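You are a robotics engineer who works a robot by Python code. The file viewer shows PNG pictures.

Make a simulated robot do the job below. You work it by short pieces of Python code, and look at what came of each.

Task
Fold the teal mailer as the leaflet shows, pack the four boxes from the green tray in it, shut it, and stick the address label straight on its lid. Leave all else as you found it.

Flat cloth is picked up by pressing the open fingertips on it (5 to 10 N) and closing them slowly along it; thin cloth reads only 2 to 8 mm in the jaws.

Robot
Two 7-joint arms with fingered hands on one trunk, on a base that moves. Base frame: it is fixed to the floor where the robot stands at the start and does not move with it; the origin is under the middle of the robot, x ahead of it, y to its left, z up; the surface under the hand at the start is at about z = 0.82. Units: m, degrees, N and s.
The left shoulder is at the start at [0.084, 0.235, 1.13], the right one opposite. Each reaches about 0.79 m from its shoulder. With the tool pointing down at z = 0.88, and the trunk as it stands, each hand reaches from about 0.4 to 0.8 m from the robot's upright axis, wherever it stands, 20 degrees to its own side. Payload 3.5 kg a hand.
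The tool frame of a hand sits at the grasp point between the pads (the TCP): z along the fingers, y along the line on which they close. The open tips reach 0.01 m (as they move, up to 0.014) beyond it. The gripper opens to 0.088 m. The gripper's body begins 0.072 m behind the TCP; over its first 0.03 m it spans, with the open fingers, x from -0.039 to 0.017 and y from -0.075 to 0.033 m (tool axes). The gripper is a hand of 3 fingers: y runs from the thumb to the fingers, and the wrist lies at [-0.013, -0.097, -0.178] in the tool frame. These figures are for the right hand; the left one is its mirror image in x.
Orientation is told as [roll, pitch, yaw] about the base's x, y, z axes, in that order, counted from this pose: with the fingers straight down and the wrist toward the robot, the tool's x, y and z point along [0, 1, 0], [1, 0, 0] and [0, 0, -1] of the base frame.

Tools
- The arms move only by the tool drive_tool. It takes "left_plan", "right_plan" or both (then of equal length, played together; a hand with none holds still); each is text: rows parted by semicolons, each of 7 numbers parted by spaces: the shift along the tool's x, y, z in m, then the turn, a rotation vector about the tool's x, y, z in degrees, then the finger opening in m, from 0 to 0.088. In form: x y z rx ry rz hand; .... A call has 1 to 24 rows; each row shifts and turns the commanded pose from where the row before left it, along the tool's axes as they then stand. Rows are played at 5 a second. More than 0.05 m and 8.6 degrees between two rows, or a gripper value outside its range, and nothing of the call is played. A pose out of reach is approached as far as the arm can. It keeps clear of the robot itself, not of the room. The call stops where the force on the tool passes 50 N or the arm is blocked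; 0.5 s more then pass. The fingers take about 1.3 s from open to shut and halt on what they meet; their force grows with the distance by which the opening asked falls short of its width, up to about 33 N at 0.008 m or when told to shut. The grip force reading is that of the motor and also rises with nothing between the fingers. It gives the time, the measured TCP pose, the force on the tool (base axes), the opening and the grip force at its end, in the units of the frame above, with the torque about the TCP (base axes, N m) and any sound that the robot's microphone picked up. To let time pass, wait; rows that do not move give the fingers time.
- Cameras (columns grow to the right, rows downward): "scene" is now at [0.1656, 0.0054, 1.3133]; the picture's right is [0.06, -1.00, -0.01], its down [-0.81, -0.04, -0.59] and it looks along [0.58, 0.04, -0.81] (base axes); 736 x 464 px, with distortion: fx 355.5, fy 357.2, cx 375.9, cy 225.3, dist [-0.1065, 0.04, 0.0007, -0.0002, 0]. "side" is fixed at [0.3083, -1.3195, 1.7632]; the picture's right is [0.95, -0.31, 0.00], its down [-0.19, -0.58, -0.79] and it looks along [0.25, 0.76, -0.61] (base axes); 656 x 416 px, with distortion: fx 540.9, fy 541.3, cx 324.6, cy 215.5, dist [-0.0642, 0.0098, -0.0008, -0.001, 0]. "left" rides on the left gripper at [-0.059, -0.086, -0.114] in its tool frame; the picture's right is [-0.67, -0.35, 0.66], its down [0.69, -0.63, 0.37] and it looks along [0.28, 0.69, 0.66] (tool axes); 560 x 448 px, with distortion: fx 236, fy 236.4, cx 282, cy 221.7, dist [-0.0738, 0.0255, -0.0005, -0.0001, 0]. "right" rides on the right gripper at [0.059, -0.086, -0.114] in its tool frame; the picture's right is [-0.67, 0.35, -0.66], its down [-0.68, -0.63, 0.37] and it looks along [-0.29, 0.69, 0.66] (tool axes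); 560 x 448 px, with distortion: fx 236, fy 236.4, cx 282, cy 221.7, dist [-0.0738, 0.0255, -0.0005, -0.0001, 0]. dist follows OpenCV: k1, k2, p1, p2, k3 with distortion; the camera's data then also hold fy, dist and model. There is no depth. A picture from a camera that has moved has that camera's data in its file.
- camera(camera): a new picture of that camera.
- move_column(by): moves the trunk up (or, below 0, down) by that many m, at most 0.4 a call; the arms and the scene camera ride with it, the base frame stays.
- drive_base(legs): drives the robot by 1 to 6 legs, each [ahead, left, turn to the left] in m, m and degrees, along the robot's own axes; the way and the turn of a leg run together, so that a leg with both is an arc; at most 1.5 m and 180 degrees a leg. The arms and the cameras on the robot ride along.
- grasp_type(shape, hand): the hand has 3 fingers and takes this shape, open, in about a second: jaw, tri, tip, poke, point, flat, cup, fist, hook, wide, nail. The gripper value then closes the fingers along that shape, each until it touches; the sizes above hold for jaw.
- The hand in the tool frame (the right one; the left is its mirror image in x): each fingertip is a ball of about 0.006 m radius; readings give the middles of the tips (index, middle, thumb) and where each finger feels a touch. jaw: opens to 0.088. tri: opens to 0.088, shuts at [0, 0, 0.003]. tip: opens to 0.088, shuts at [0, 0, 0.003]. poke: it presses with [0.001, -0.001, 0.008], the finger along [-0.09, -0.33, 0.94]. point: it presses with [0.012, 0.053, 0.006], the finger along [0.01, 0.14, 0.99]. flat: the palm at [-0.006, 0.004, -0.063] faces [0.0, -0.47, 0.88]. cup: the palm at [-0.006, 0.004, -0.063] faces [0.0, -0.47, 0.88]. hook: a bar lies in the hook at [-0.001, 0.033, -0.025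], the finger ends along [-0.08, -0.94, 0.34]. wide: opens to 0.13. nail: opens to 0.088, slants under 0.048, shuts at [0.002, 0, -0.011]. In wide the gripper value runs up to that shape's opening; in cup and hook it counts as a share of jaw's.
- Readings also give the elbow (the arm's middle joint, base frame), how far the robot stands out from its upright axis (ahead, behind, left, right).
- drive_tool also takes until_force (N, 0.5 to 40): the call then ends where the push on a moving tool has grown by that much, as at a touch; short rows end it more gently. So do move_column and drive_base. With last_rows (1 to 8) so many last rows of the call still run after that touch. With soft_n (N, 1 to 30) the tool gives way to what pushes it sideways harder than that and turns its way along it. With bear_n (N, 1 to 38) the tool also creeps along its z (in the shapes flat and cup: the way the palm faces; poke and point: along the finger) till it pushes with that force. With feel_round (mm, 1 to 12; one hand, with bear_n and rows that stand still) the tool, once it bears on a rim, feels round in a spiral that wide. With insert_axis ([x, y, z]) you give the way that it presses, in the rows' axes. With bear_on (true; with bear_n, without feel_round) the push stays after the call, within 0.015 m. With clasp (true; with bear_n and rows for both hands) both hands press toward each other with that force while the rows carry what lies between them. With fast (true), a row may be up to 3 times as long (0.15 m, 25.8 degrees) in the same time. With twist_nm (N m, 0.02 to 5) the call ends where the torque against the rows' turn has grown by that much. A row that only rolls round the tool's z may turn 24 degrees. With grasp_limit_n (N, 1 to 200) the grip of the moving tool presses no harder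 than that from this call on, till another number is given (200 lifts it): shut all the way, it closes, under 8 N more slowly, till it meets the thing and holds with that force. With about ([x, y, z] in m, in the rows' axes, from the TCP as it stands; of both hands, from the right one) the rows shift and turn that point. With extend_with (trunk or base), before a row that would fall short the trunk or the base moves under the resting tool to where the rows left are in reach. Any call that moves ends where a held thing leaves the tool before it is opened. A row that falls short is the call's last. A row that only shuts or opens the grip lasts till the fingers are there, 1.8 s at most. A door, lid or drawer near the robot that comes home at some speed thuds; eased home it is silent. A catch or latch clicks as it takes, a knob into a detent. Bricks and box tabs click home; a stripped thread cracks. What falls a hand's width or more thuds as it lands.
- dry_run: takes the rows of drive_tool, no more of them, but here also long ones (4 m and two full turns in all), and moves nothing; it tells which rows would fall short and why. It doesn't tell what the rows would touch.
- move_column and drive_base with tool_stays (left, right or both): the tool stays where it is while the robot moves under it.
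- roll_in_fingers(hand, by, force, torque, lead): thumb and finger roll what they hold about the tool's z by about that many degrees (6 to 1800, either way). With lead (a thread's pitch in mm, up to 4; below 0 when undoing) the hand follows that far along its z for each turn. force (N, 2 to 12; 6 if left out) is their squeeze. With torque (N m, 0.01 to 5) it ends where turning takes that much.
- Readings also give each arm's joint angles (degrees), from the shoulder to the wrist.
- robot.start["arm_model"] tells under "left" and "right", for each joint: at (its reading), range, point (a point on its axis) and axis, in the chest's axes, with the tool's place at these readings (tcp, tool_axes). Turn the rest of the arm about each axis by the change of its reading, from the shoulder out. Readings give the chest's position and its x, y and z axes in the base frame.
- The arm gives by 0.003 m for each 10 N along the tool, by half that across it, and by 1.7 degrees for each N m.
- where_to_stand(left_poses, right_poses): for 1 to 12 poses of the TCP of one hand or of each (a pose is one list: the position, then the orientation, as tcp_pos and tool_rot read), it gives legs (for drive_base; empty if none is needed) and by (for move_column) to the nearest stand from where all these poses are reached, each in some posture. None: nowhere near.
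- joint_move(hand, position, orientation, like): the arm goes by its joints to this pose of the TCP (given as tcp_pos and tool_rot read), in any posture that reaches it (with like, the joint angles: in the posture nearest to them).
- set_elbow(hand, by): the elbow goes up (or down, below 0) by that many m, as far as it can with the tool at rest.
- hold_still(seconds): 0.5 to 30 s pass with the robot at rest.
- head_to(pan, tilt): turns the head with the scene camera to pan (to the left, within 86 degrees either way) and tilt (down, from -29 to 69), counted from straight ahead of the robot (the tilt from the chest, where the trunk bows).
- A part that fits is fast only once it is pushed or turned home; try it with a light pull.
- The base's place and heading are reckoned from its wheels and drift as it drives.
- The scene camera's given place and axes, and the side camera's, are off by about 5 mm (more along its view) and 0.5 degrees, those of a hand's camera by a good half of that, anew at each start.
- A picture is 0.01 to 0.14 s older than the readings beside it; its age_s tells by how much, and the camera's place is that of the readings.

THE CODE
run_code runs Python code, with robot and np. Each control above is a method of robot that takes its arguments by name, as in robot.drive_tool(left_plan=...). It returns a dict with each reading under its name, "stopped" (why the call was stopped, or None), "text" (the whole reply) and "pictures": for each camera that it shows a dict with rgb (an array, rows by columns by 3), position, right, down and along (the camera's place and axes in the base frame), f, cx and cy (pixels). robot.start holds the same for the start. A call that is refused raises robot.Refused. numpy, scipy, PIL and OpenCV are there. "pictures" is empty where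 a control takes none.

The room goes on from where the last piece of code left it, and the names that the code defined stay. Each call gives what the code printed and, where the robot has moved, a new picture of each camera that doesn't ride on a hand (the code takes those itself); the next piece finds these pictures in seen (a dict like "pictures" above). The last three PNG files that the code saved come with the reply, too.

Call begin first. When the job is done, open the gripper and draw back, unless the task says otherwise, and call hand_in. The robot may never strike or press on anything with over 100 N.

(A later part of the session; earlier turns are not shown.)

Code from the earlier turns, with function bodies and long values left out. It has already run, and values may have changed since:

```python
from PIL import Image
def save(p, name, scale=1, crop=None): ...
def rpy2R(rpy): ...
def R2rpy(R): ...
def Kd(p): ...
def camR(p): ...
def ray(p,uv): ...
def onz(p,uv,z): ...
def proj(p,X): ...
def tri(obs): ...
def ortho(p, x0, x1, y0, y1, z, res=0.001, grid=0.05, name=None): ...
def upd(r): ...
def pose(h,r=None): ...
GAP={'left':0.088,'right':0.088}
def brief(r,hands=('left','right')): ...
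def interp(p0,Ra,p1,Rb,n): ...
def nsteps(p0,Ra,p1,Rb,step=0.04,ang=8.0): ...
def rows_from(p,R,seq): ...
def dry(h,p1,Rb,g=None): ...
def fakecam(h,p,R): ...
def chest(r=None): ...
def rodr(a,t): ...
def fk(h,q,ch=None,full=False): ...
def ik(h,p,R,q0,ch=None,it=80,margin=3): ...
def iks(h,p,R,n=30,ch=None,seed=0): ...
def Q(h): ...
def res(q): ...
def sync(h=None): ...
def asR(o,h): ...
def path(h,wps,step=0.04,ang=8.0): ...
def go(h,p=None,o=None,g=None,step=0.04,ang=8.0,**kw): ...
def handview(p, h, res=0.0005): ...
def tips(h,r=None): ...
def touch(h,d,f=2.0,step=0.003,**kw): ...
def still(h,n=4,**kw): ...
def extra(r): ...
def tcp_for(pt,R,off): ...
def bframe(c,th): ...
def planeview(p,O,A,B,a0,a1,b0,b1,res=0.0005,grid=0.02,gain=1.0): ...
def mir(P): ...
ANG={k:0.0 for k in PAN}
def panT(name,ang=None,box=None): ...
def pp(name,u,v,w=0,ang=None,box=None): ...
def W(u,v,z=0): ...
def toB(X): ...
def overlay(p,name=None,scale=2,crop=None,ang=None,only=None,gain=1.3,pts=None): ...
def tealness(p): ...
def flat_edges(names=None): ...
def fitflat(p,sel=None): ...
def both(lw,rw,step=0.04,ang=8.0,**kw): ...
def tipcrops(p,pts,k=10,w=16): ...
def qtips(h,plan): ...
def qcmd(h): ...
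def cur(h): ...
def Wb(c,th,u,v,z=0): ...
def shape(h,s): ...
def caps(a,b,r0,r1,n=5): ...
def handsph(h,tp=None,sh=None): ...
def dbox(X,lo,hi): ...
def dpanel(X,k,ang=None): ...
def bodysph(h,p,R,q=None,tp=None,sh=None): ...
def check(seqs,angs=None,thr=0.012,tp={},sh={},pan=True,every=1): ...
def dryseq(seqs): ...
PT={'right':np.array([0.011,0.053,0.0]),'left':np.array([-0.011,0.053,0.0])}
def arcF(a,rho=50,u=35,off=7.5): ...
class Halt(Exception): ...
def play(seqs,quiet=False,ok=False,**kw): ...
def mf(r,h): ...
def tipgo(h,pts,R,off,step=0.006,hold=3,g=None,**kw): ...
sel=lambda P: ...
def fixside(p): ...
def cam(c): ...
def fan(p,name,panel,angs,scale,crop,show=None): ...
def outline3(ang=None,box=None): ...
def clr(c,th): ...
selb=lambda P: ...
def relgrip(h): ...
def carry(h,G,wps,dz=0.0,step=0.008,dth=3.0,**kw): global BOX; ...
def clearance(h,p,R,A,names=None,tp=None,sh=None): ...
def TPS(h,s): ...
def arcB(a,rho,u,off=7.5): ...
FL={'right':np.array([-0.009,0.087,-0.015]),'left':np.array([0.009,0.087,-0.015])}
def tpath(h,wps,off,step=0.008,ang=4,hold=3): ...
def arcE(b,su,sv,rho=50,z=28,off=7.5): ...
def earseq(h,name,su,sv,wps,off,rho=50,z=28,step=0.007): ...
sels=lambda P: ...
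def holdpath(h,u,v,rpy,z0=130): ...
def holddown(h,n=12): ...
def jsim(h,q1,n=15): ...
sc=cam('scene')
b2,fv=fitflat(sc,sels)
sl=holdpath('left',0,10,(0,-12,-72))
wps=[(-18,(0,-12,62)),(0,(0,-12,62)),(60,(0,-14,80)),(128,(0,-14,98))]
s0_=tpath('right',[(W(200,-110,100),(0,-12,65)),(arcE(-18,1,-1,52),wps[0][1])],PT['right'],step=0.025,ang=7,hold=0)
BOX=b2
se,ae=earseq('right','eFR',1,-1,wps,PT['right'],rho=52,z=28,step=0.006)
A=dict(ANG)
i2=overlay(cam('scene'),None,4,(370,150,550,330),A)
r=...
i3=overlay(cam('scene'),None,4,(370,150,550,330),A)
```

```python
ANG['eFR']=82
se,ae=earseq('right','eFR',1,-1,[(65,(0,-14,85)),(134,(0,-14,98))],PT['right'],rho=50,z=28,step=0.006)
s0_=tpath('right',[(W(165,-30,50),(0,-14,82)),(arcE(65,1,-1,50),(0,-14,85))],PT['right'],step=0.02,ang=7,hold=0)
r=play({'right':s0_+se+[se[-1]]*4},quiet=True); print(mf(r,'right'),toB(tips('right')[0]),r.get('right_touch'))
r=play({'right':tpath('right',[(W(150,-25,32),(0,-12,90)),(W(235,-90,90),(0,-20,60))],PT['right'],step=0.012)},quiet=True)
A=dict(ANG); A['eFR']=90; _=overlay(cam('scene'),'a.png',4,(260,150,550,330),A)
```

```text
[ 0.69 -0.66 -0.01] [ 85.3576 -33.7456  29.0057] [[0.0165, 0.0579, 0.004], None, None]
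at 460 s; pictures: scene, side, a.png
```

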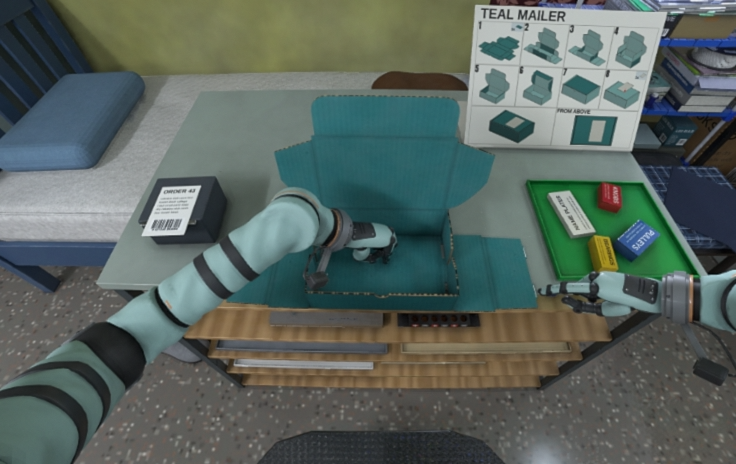

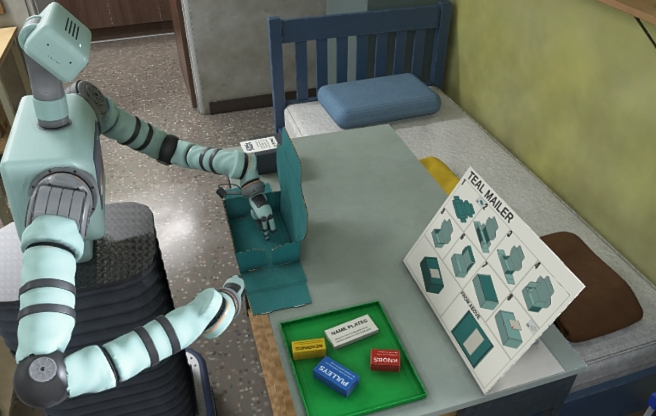

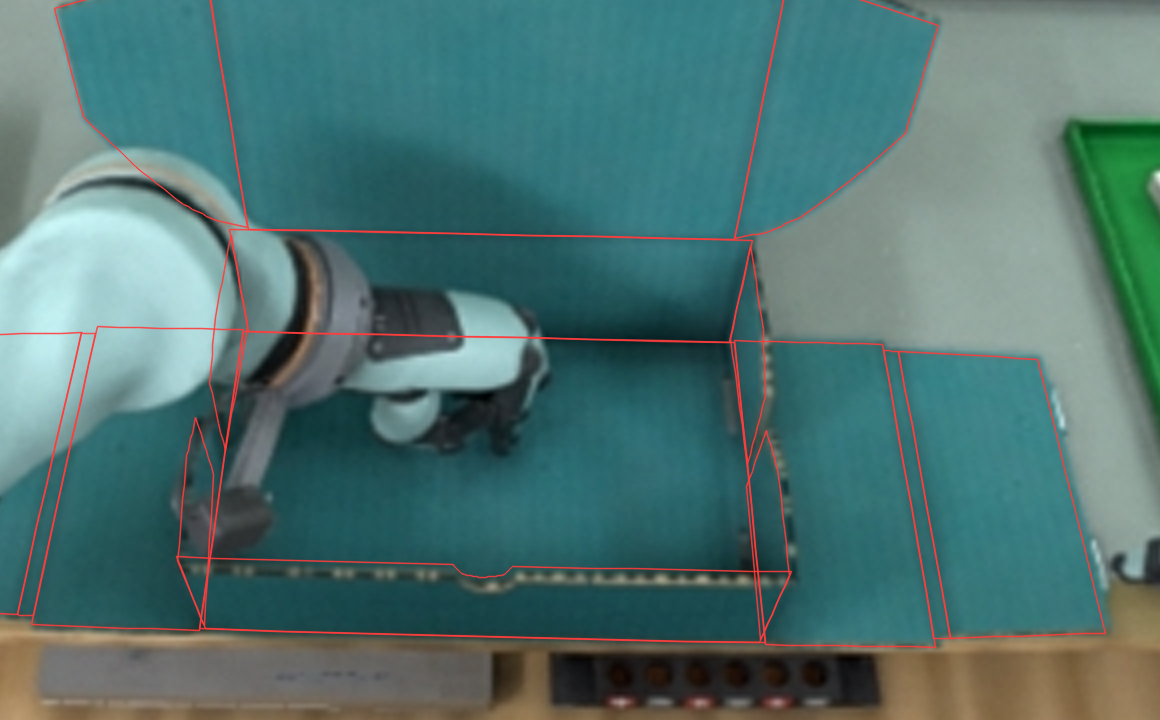

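```python
ANG['eFR']=90; ANG['F']=86
r=play({'right':tpath('right',[(W(265,-125,80),(0,-35,50))],PT['right'],step=0.02)},quiet=True)
shape('right','flat')
def arcS(a,rho,v,su=1,off=7.5):
    a=np.radians(a); return W(su*(117+rho*np.cos(a)+off*np.sin(a)),v,1+rho*np.sin(a)-off*np.cos(a))
s=tpath('right',[(W(262,-112,-35),(0,-45,45)),(W(222,-58,-30),(0,-45,45))],FL['right'],step=0.02,ang=7)
check({'right':s}); dryseq({'right':s})
r=play({'right':s}); print(toB(tips('right')))
_=overlay(cam('right'),'b.png',2,(0,0,460,448))
```

```text
check: clear | q {'right': [-14, 22, 4, 88, 136, -62, -92]}
every row is in reach
t=466.7 stopped=None
 R p=[0.3886, -0.4336, 0.7191] rot=[-0.3, -45.2, 45.1] F=[-1.1, -0.2, -0.5] T=[-0.03, -0.01, 0.01] gap=0.0806 gf=0.1
  >> left_mean force: [0.45, -0.48, 12.34]
  >> left_still pressing with: 12
  >> left_touch: [[-0.005, 0.0077, 0.0089], -, -]
  >> right_mean force: [0.13, -0.14, -0.2]
  >> right joints allow a turn about the tool's z of: [330.0, -360.0]
[[ 213.6744  -76.8329  -28.8709]
 [ 220.0012  -56.932   -26.012 ]
 [ 223.1159 -119.9337  -39.626 ]]
at 467 s; pictures: scene, side, b.png
```

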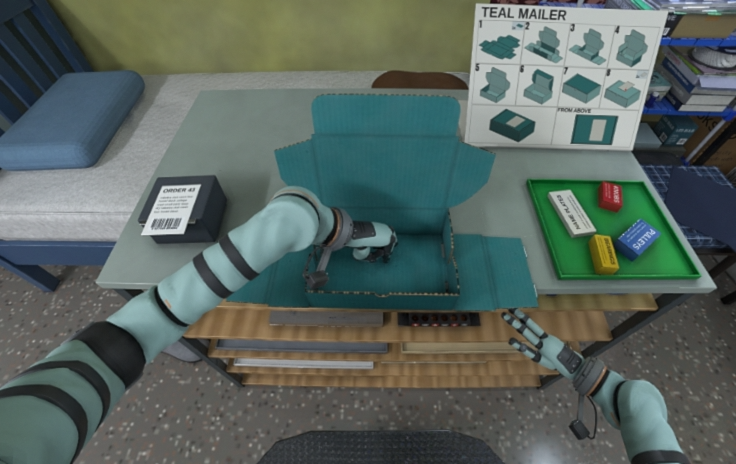

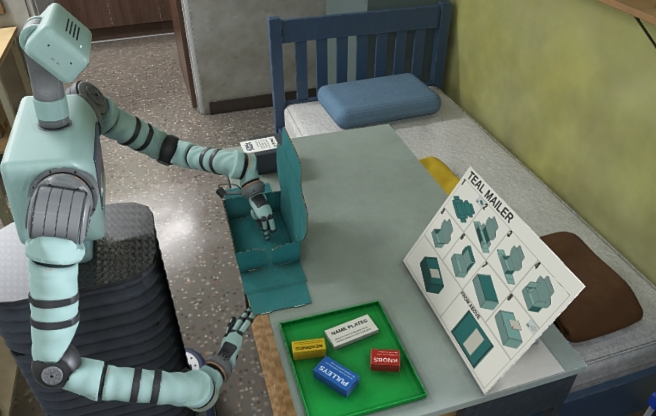

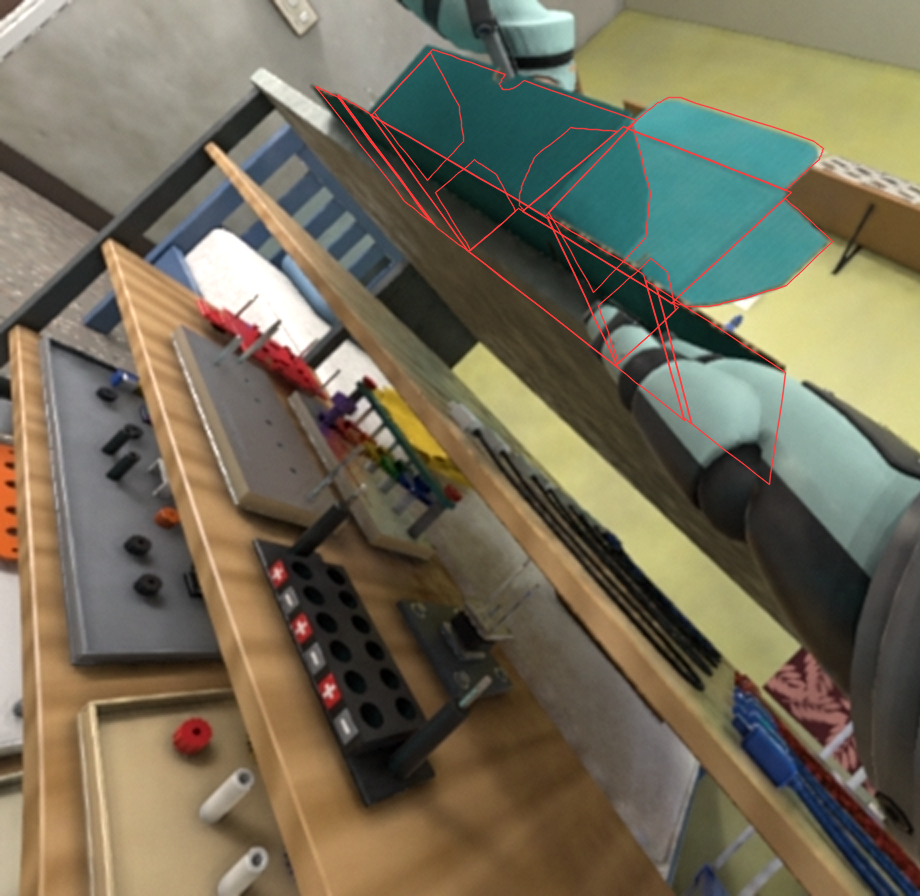

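```python
segs=[[(arcS(0,105,-56),(0,-45,45)),(arcS(12,105,-55),(0,-45,45))],[(arcS(20,105,-38),(0,-44,52)),(arcS(35,104,-18),(0,-40,62))],[(arcS(50,103,-5),(0,-35,72)),(arcS(66,102,0),(0,-30,78))]]
for sg in segs:
    s=tpath('right',sg,FL['right'],step=0.007,hold=4); check({'right':s},pan=False,every=3)
    r=play({'right':s},quiet=True); print(mf(r,'right'),mf(r,'left'),toB(tips('right')[1]),r.get('right_touch'))
    if np.linalg.norm(mf(r,'right'))>5: break
A=dict(ANG); A['SR']=61; A['tR']=8; A['IR']=8
_=overlay(cam('scene'),'a.png',4,(330,130,600,340),A)
```

```text
check: right/middletip/table 11mm@3 | q {'right': [-16, 25, 4, 99, 132, -58, -84]}
[-0.22  0.23 -1.22] [ 0.3  -0.28 11.86] [219.3342 -54.4298  19.5843] [None, [-0.0057, 0.0941, -0.0205], None]
check: clear | q {'right': [-2, 41, -3, 94, 137, -67, -71]}
[-0.44 -0.67 -1.39] [ 0.09  0.25 11.73] [207.2824 -15.6852  59.4922] [None, [-0.0064, 0.0957, -0.0163], None]
check: clear | q {'right': [16, 51, -13, 93, 137, -77, -56]}
[-0.43 -1.08  0.1 ] [ 0.13  0.24 11.61] [164.3623   1.5602  91.4683] [None, [-0.0064, 0.0941, -0.014], None]
at 476 s; pictures: scene, side, a.png
```

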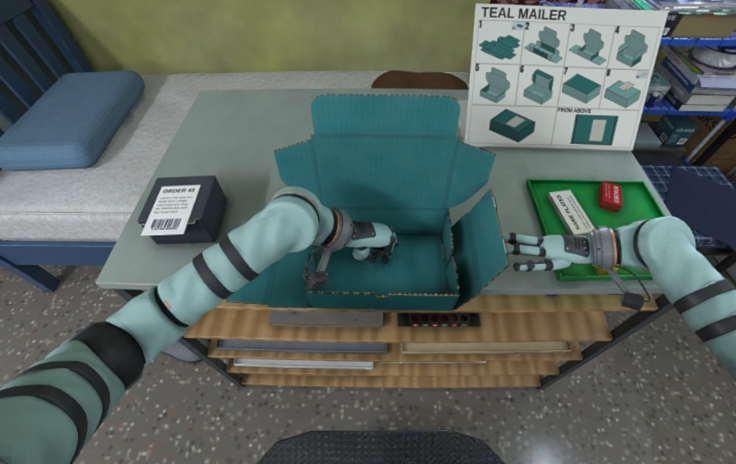

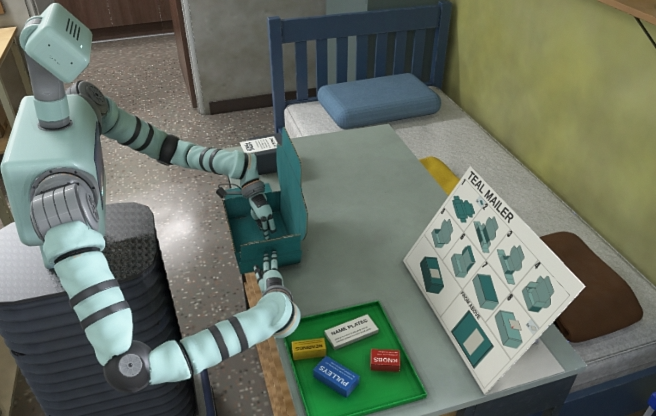

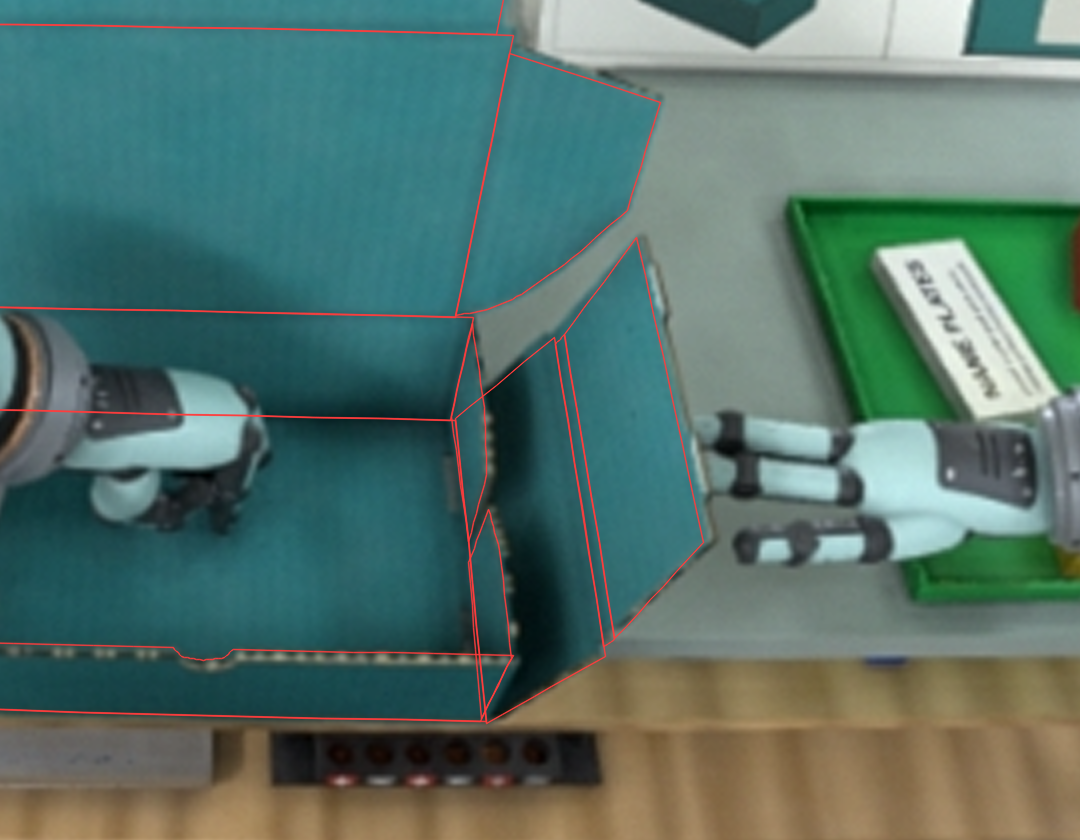

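```python
def arcI(tau,d,v,su=1,off=7.5):
    t=np.radians(tau); uh=117-7*np.sin(t/2); zh=72+7*np.cos(t/2)
    return W(su*(uh-d*np.sin(t)+off*np.cos(t)),v,zh+d*np.cos(t)+off*np.sin(t))
segs=[[(arcS(80,108,3),(0,-26,82)),(arcS(92,112,3),(0,-22,84))],[(arcI(25,38,3),(0,-18,84))],[(arcI(45,40,3),(0,-14,84)),(arcI(62,41,3),(0,-8,84))]]
ims=[]
for sg,(a,b) in zip(segs,((88,10),(90,25),(90,62))):
    s=tpath('right',sg,FL['right'],step=0.005,hold=4); check({'right':s},pan=False,every=3)
    r=play({'right':s},quiet=True); print(mf(r,'right'),mf(r,'left'),toB(tips('right')[1]),r.get('right_touch'))
    A=dict(ANG); A['SR']=a; A['tR']=b/2; A['IR']=b/2
    ims.append(overlay(cam('scene'),None,4,(380,160,530,330),A))
    if np.linalg.norm(mf(r,'right'))>7: break
Image.fromarray(np.hstack(ims)).save('a.png')
```

```text
check: clear | q {'right': [26, 54, -20, 98, 132, -78, -44]}
[ 0.1  -0.8   0.07] [ 0.15  0.5  11.71] [118.016    2.9269 117.6796] [None, [-0.0066, 0.0979, -0.0166], None]
check: clear | q {'right': [29, 55, -23, 101, 127, -77, -38]}
[-0.25 -1.53  0.22] [ 0.45  0.61 11.72] [105.403    4.3965 120.7323] [None, [-0.0063, 0.0952, -0.0156], None]
check: clear | q {'right': [37, 56, -31, 106, 118, -78, -25]}
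[-0.15 -2.23  1.1 ] [ 0.05  0.56 11.41] [ 79.8334   4.6886 109.4742] [None, [-0.0095, 0.0928, -0.0136], None]
at 483 s; pictures: scene, side, a.png
```

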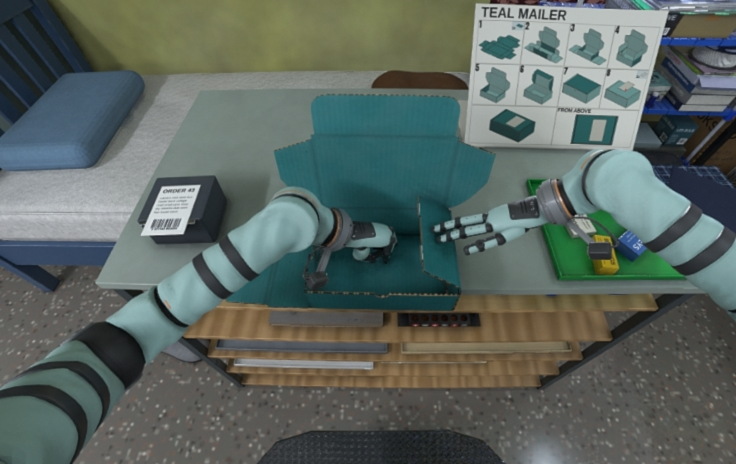

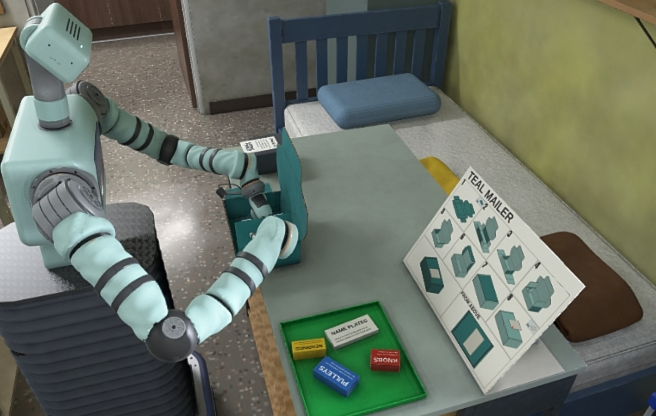

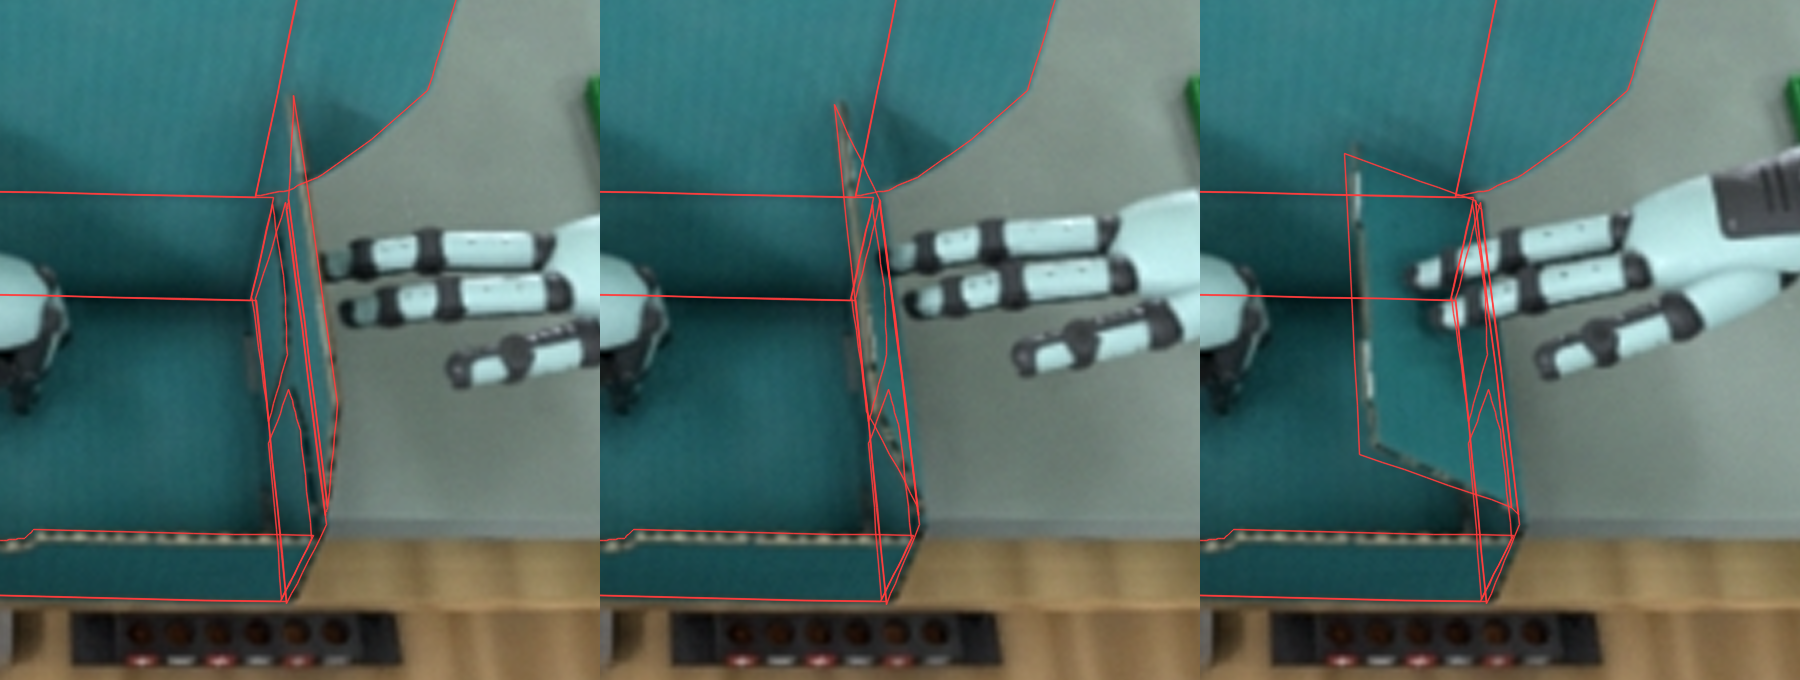

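```python
s=tpath('right',[(arcI(30,40,3),(0,-15,84)),(arcS(85,112,3),(0,-20,84)),(arcS(65,112,3),(0,-20,84)),(arcS(42,135,3),(0,-15,84))],FL['right'],step=0.01,hold=2)
r=play({'right':s},quiet=True); print(mf(r,'right'))
A=dict(ANG); A['SR']=57; A['tR']=5; A['IR']=5
_=overlay(cam('scene'),'a.png',4,(330,130,600,340),A)
JF={'right':np.array([-0.002,0.0495,0.0025]),'left':np.array([0.002,0.0495,0.0025])}
def pinchpose(f,t,h):
    """finger tip f, thumb tip t (world) -> tcp, R, gap"""
    y=f-t; L=np.linalg.norm(y); y/=L; z=np.array([0,0,-1.]); z=z-y*(z@y); z/=np.linalg.norm(z); R=np.c_[np.cross(y,z),y,z]
    return (f+t)/2-R@np.array([-0.001 if h=='right' else 0.001,0,0.002]),R,float(np.clip(L-0.012,0,0.088))
def rollseq(h,su,taus,d=42,v=0):
    seq=[];angs=[]; n='R' if su>0 else 'L'
    for tau in taus:
        f=arcI(tau,d,v,su); t=W(su*124.5,v,np.interp(tau,[90,120,150,180],[56,46,36,30]))
        seq.append(pinchpose(f,t,h)); A=dict(ANG); A['S'+n]=90; A['t'+n]=tau/2; A['I'+n]=tau/2; angs.append(A)
    return seq,angs
sq,an=rollseq('right',1,range(90,181,15))
for s_ in sq: print(toB(s_[0]),R2rpy(s_[1]),s_[2])
```

```text
[ 0.4   0.02 -0.08]
[98.2013 -1.     71.9975] [  0.     -27.5869  88.3943] 0.04943421791129639
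[97.4439 -1.     63.6814] [  0.     -21.275   88.3943] 0.047627108220198014
[98.1954 -1.     55.4239] [  0.     -15.6059  88.3943] 0.04374012241334653
[100.3881  -1.      47.6068] [  0.     -10.7348  88.3943] 0.03784117323837266
[103.8683  -1.      40.5791] [ 0.     -7.0832 88.3943] 0.03007780718685638
[108.3015  -1.      35.6414] [ 0.     -2.262  88.3943] 0.020580345473922384
[113.5  -1.   32. ] [ 0.      0.     88.3943] 0.009999999999999995
at 487 s; pictures: scene, side, a.png
```

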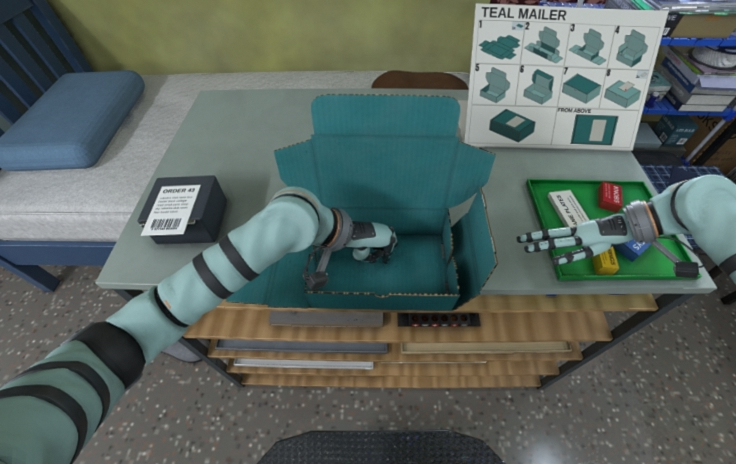

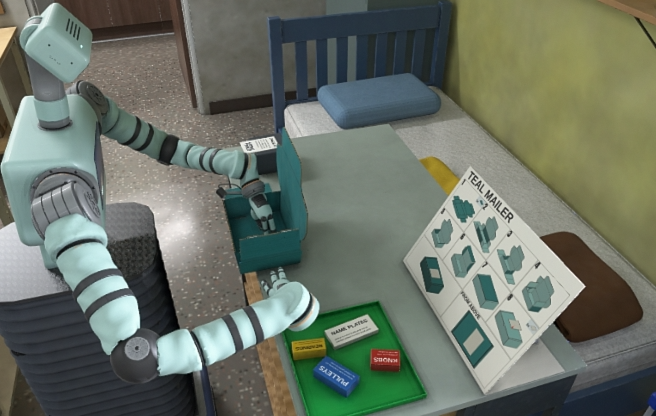

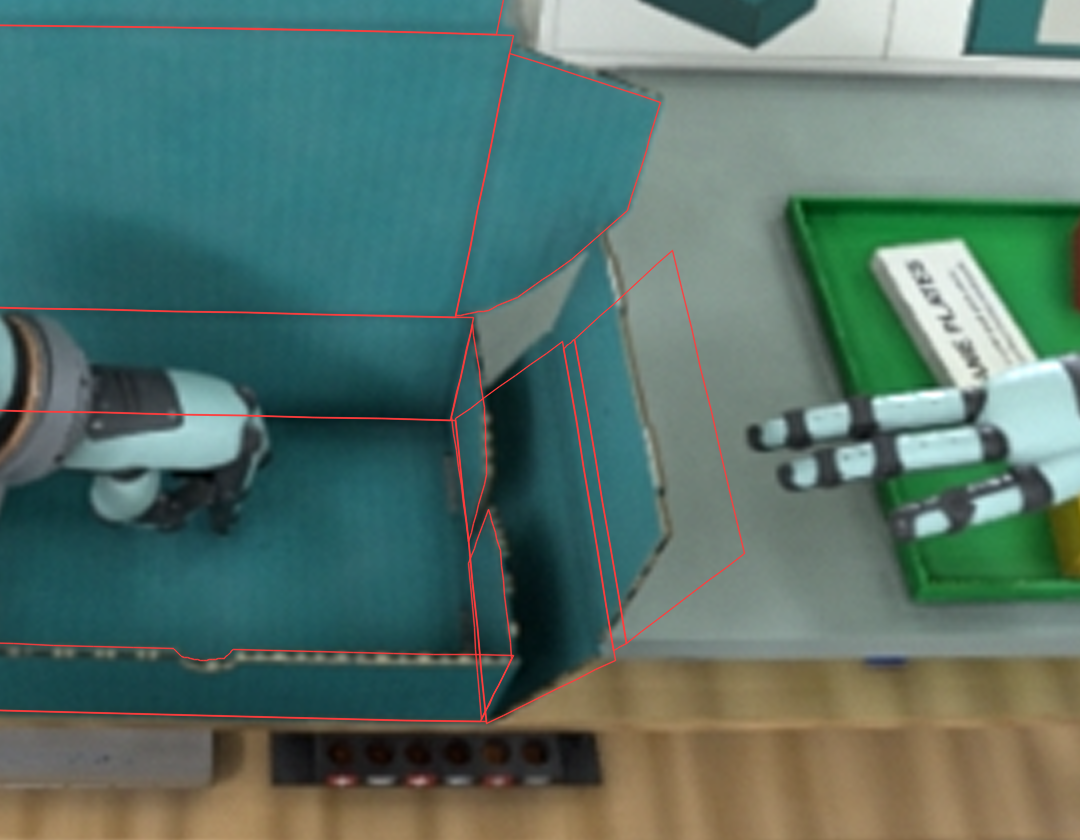

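```python
ANG['SR']=60; ANG['tR']=13; ANG['IR']=13
r=go('right',cur('right')[0]+[0,0,0.02],quiet=True)
shape('right','jaw'); GAP['right']=0.05; r=still('right',5); print(r['right_fingertips'],r['right_finger_gap'])
jf=np.array([-0.001,0.031,0.002]); yw=90+BOX['th']
s=tpath('right',[(W(192,0,104),(0,-27,yw)),(W(160,0,110),(0,-27,yw)),(arcI(20,42,0)+[0,-0.015,0],(0,-27,yw))]+[(arcI(t,42,0),(0,-27,yw)) for t in (28,45,60,75,88)],jf,step=0.006,hold=4)
check({'right':s},pan=False,every=3); dryseq({'right':s})
r=play({'right':s},quiet=True); print(mf(r,'right'),mf(r,'left'),toB(tips('right')),r.get('right_touch'))
A=dict(ANG); A['SR']=90; A['tR']=44; A['IR']=44
_=overlay(cam('scene'),'a.png',4,(330,130,600,340),A)
_=overlay(cam('right'),'b.png',2,(0,0,460,448),A,only=[])
```

```text
[[0.0042, 0.0308, 0.0034], [-0.0097, 0.0304, 0.0032], [-0.0006, -0.0317, 0.0027]] 0.0508
check: clear | q {'right': [35, 44, -28, 96, 127, -74, -43]}
every row is in reach
[-0.05 -0.87  1.66] [ 0.34 -0.39 11.29] [[ 69.6931  -4.3779  87.7715]
 [ 70.1941   9.5199  87.8753]
 [125.6688   0.4214  59.9604]] [None, [-0.0081, 0.0306, 0.0101], None]
at 500 s; pictures: scene, side, a.png, b.png
```

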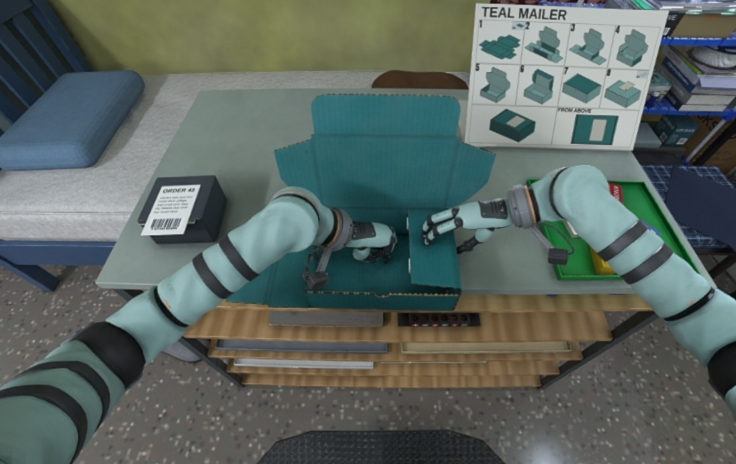

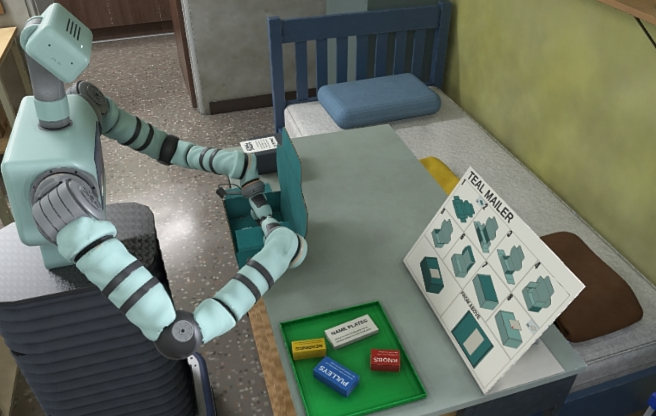

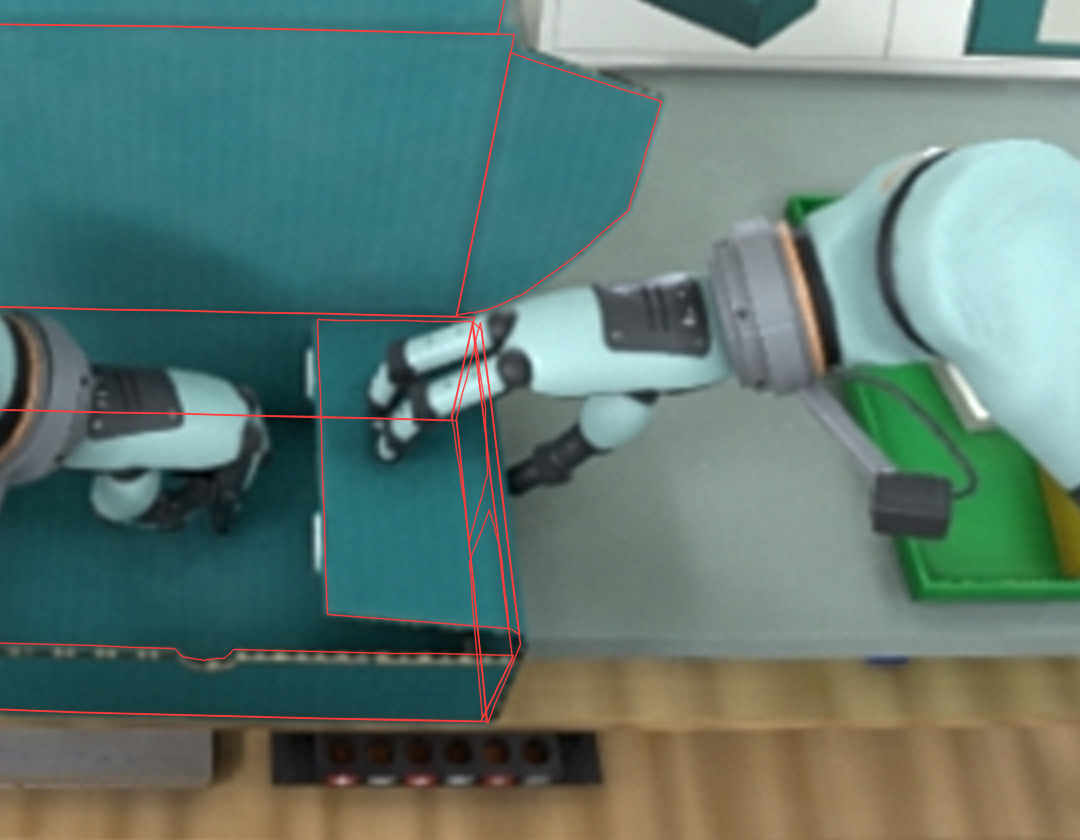

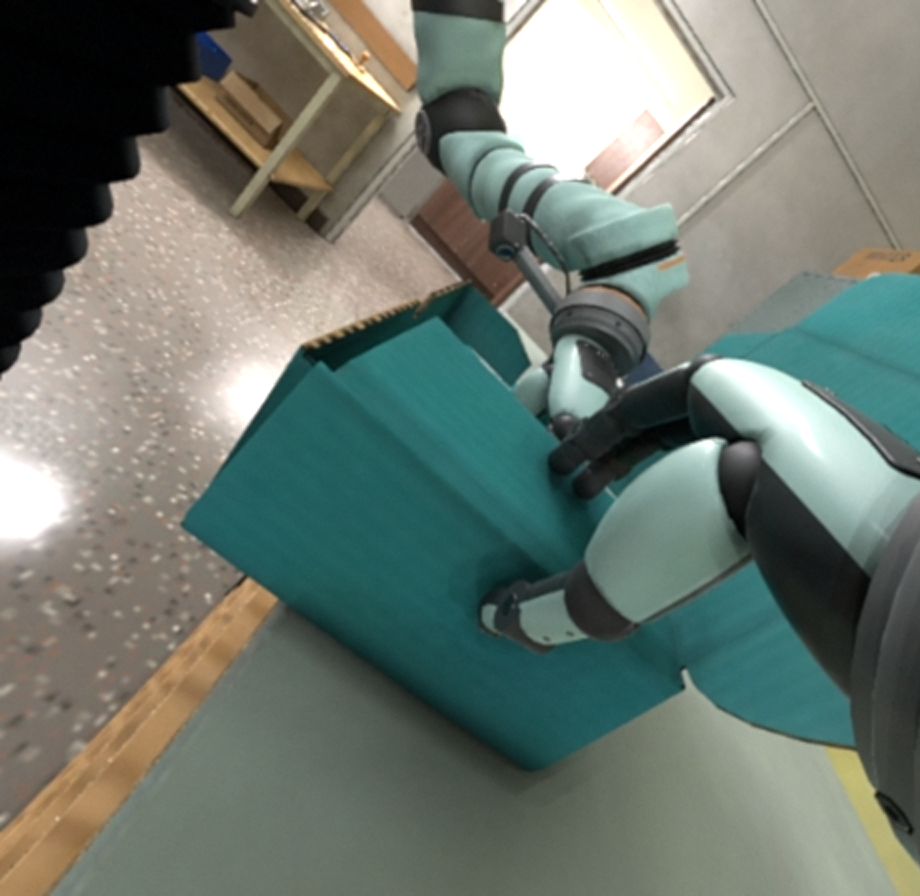

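```python
def quant(seq,h):
    g=GAP[h]; out=[]
    for p,R,x in seq:
        if abs(x-g)>=0.0032: g=x
        out.append((p,R,g))
    return out
ims=[]
for t0,t1 in ((90,120),(120,150)):
    sq,an=rollseq('right',1,np.arange(t0+3.75,t1+0.1,3.75)); sq=quant(sq,'right')
    r=play({'right':sq+[sq[-1]]*4},quiet=True,ok=True); print(t1,r['stopped'],mf(r,'right'),mf(r,'left'),r['right_finger_gap'],r['right_finger_force'],toB(tips('right')).round(0).tolist(),r.get('right_touch'))
    ims.append(overlay(cam('scene'),None,5,(380,170,510,330),an[-1]))
    if np.linalg.norm(mf(r,'right'))>9 or r['stopped']: break
Image.fromarray(np.hstack(ims)).save('a.png')
_=overlay(cam('right'),'b.png',2,(0,0,460,448),A,only=[])
```

```text
120 None [-0.82 -1.18  3.83] [ 0.74 -0.21 11.62] 0.0416 0.5 [[71.0, -3.0, 62.0], [70.0, 10.0, 61.0], [125.0, 1.0, 47.0]] [[0.0049, 0.0235, 0.0071], [-0.0088, 0.0274, 0.0099], [0.0, -0.0224, 0.0046]]
150 None [ 0.45 -2.85  3.68] [ 0.68 -0.26 11.49] 0.0279 1.7 [[85.0, -5.0, 42.0], [84.0, 8.0, 43.0], [123.0, -2.0, 38.0]] [[0.0056, 0.0142, 0.0046], [-0.0095, 0.0142, 0.0051], [0.0006, -0.0154, 0.0025]]
at 506 s; pictures: scene, side, a.png, b.png
```

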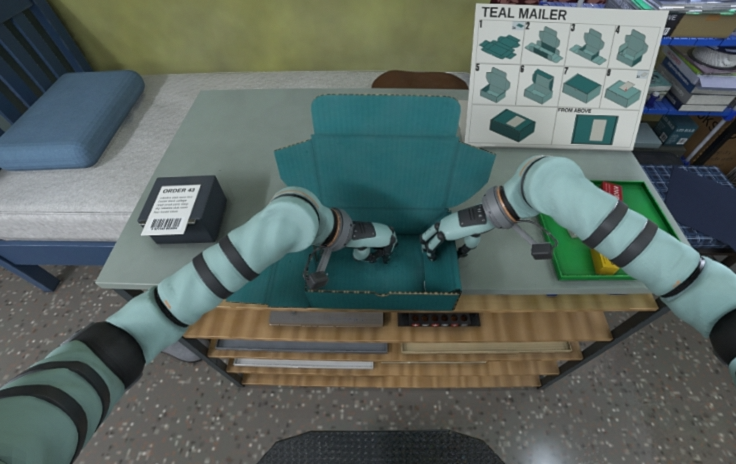

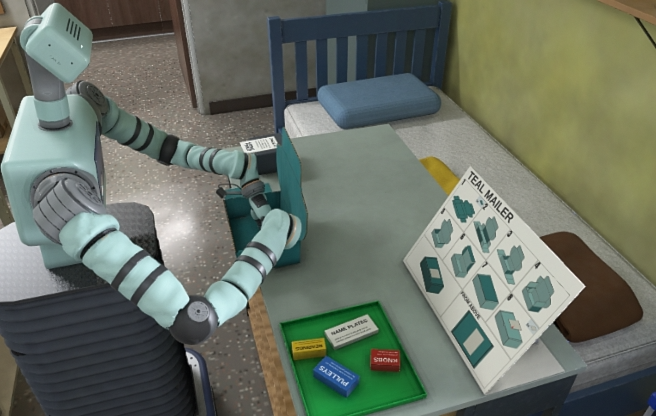

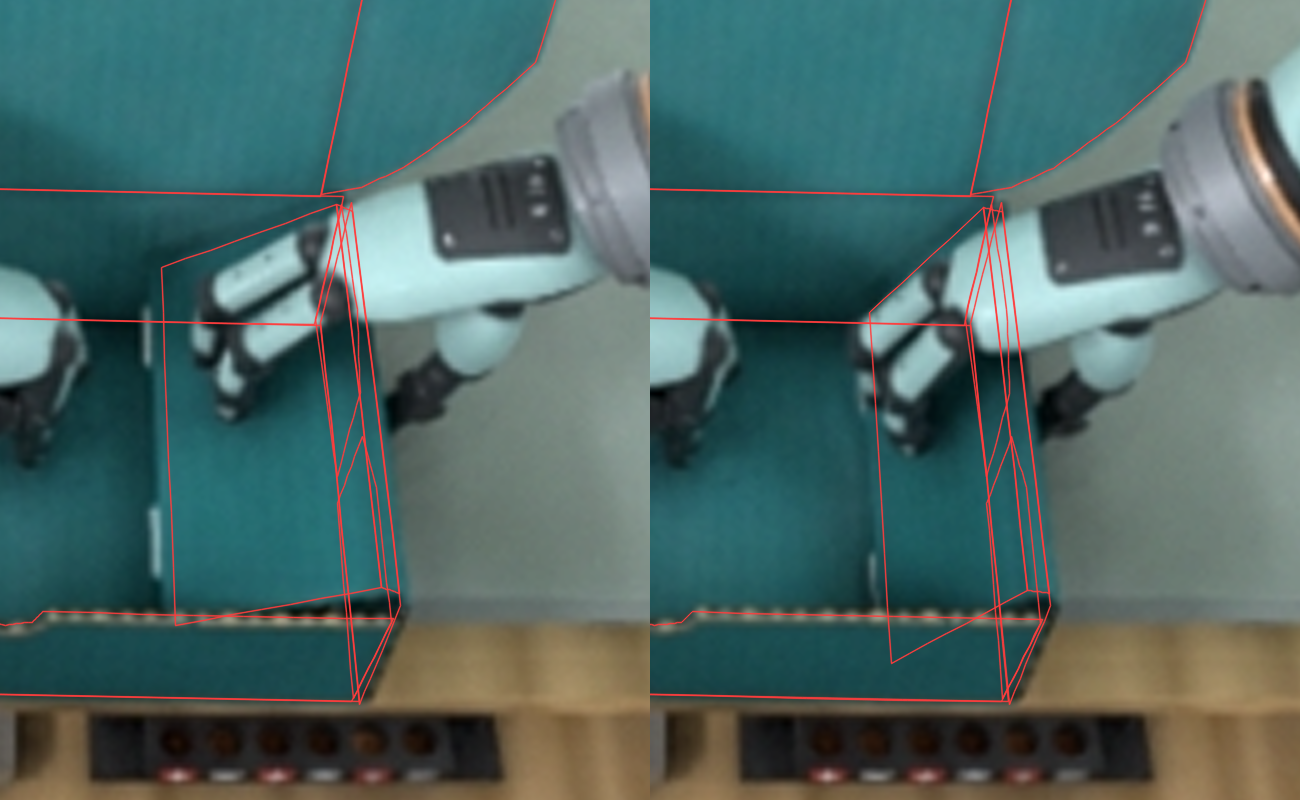

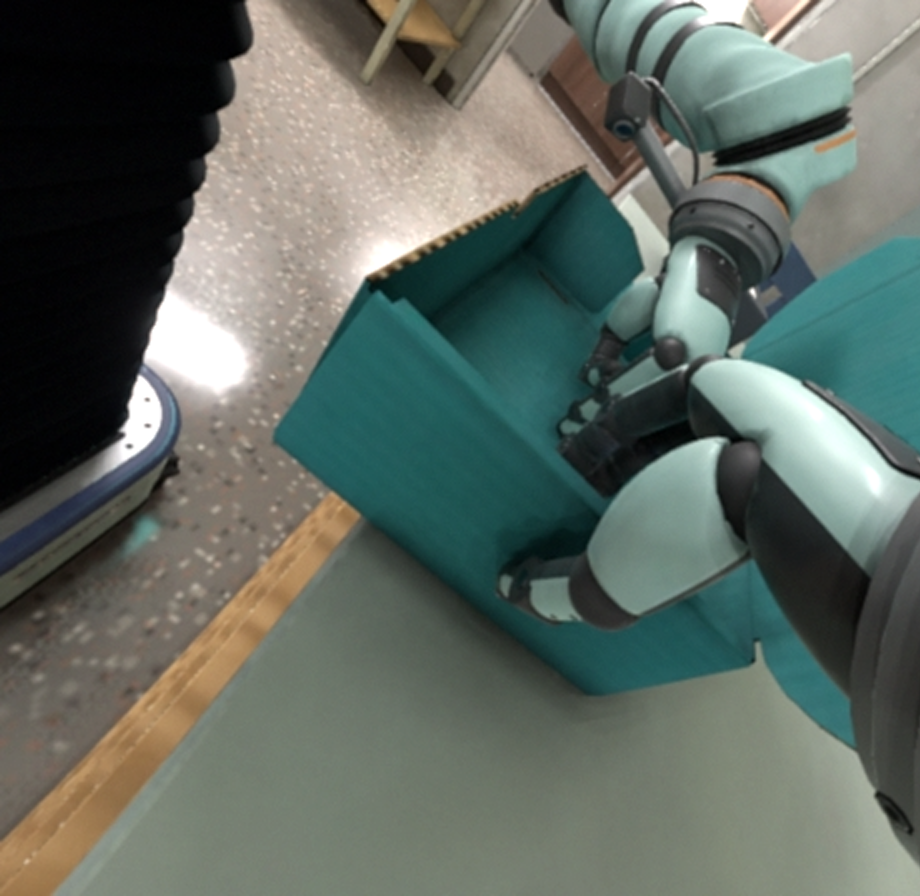

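```python
def sounds(r): return [l for l in r['text'].split('\n') if any(k in l.lower() for k in ('sound','click','heard','thud','crack','micro'))]
ims=[]
for t0,t1 in ((150,168),(168,180)):
    sq,an=rollseq('right',1,np.arange(t0+3,t1+0.1,3)); sq=quant(sq,'right')
    r=play({'right':sq+[sq[-1]]*4},quiet=True,ok=True,grasp_limit_n=20); print(t1,GAP['right'],r['stopped'],mf(r,'right'),mf(r,'left'),r['right_finger_gap'],r['right_finger_force'],toB(tips('right')).round(0).tolist(),r.get('right_touch'),sounds(r))
    ims.append(overlay(cam('scene'),None,5,(380,170,510,330),an[-1],only=[]))
    if np.linalg.norm(mf(r,'right'))>12 or r['stopped']: break
Image.fromarray(np.hstack(ims)).save('a.png')
_=overlay(cam('left'),'b.png',3,(150,50,560,400),A,only=[],gain=1.8)
```

```text
168 0.018540763743345744 None [-0.69  0.59  7.08] [ 0.7  -0.1  11.51] 0.0203 11.2 [[92.0, -4.0, 35.0], [90.0, 10.0, 37.0], [122.0, 1.0, 35.0]] [[0.0047, 0.0121, 0.0044], [-0.0089, 0.0113, 0.0031], [-0.0003, -0.0106, 0.0022]] []
180 0.009999999999999995 None [ 2.57  6.43 11.81] [-1.51 -3.01 11.  ] 0.0205 20.2 [[95.0, -5.0, 35.0], [94.0, 11.0, 37.0], [123.0, 1.0, 37.0]] [[0.0059, 0.0124, 0.0027], [-0.0126, 0.0123, 0.0062], [0.0005, -0.0088, 0.0015]] []
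at 511 s; pictures: scene, side, a.png, b.png
```

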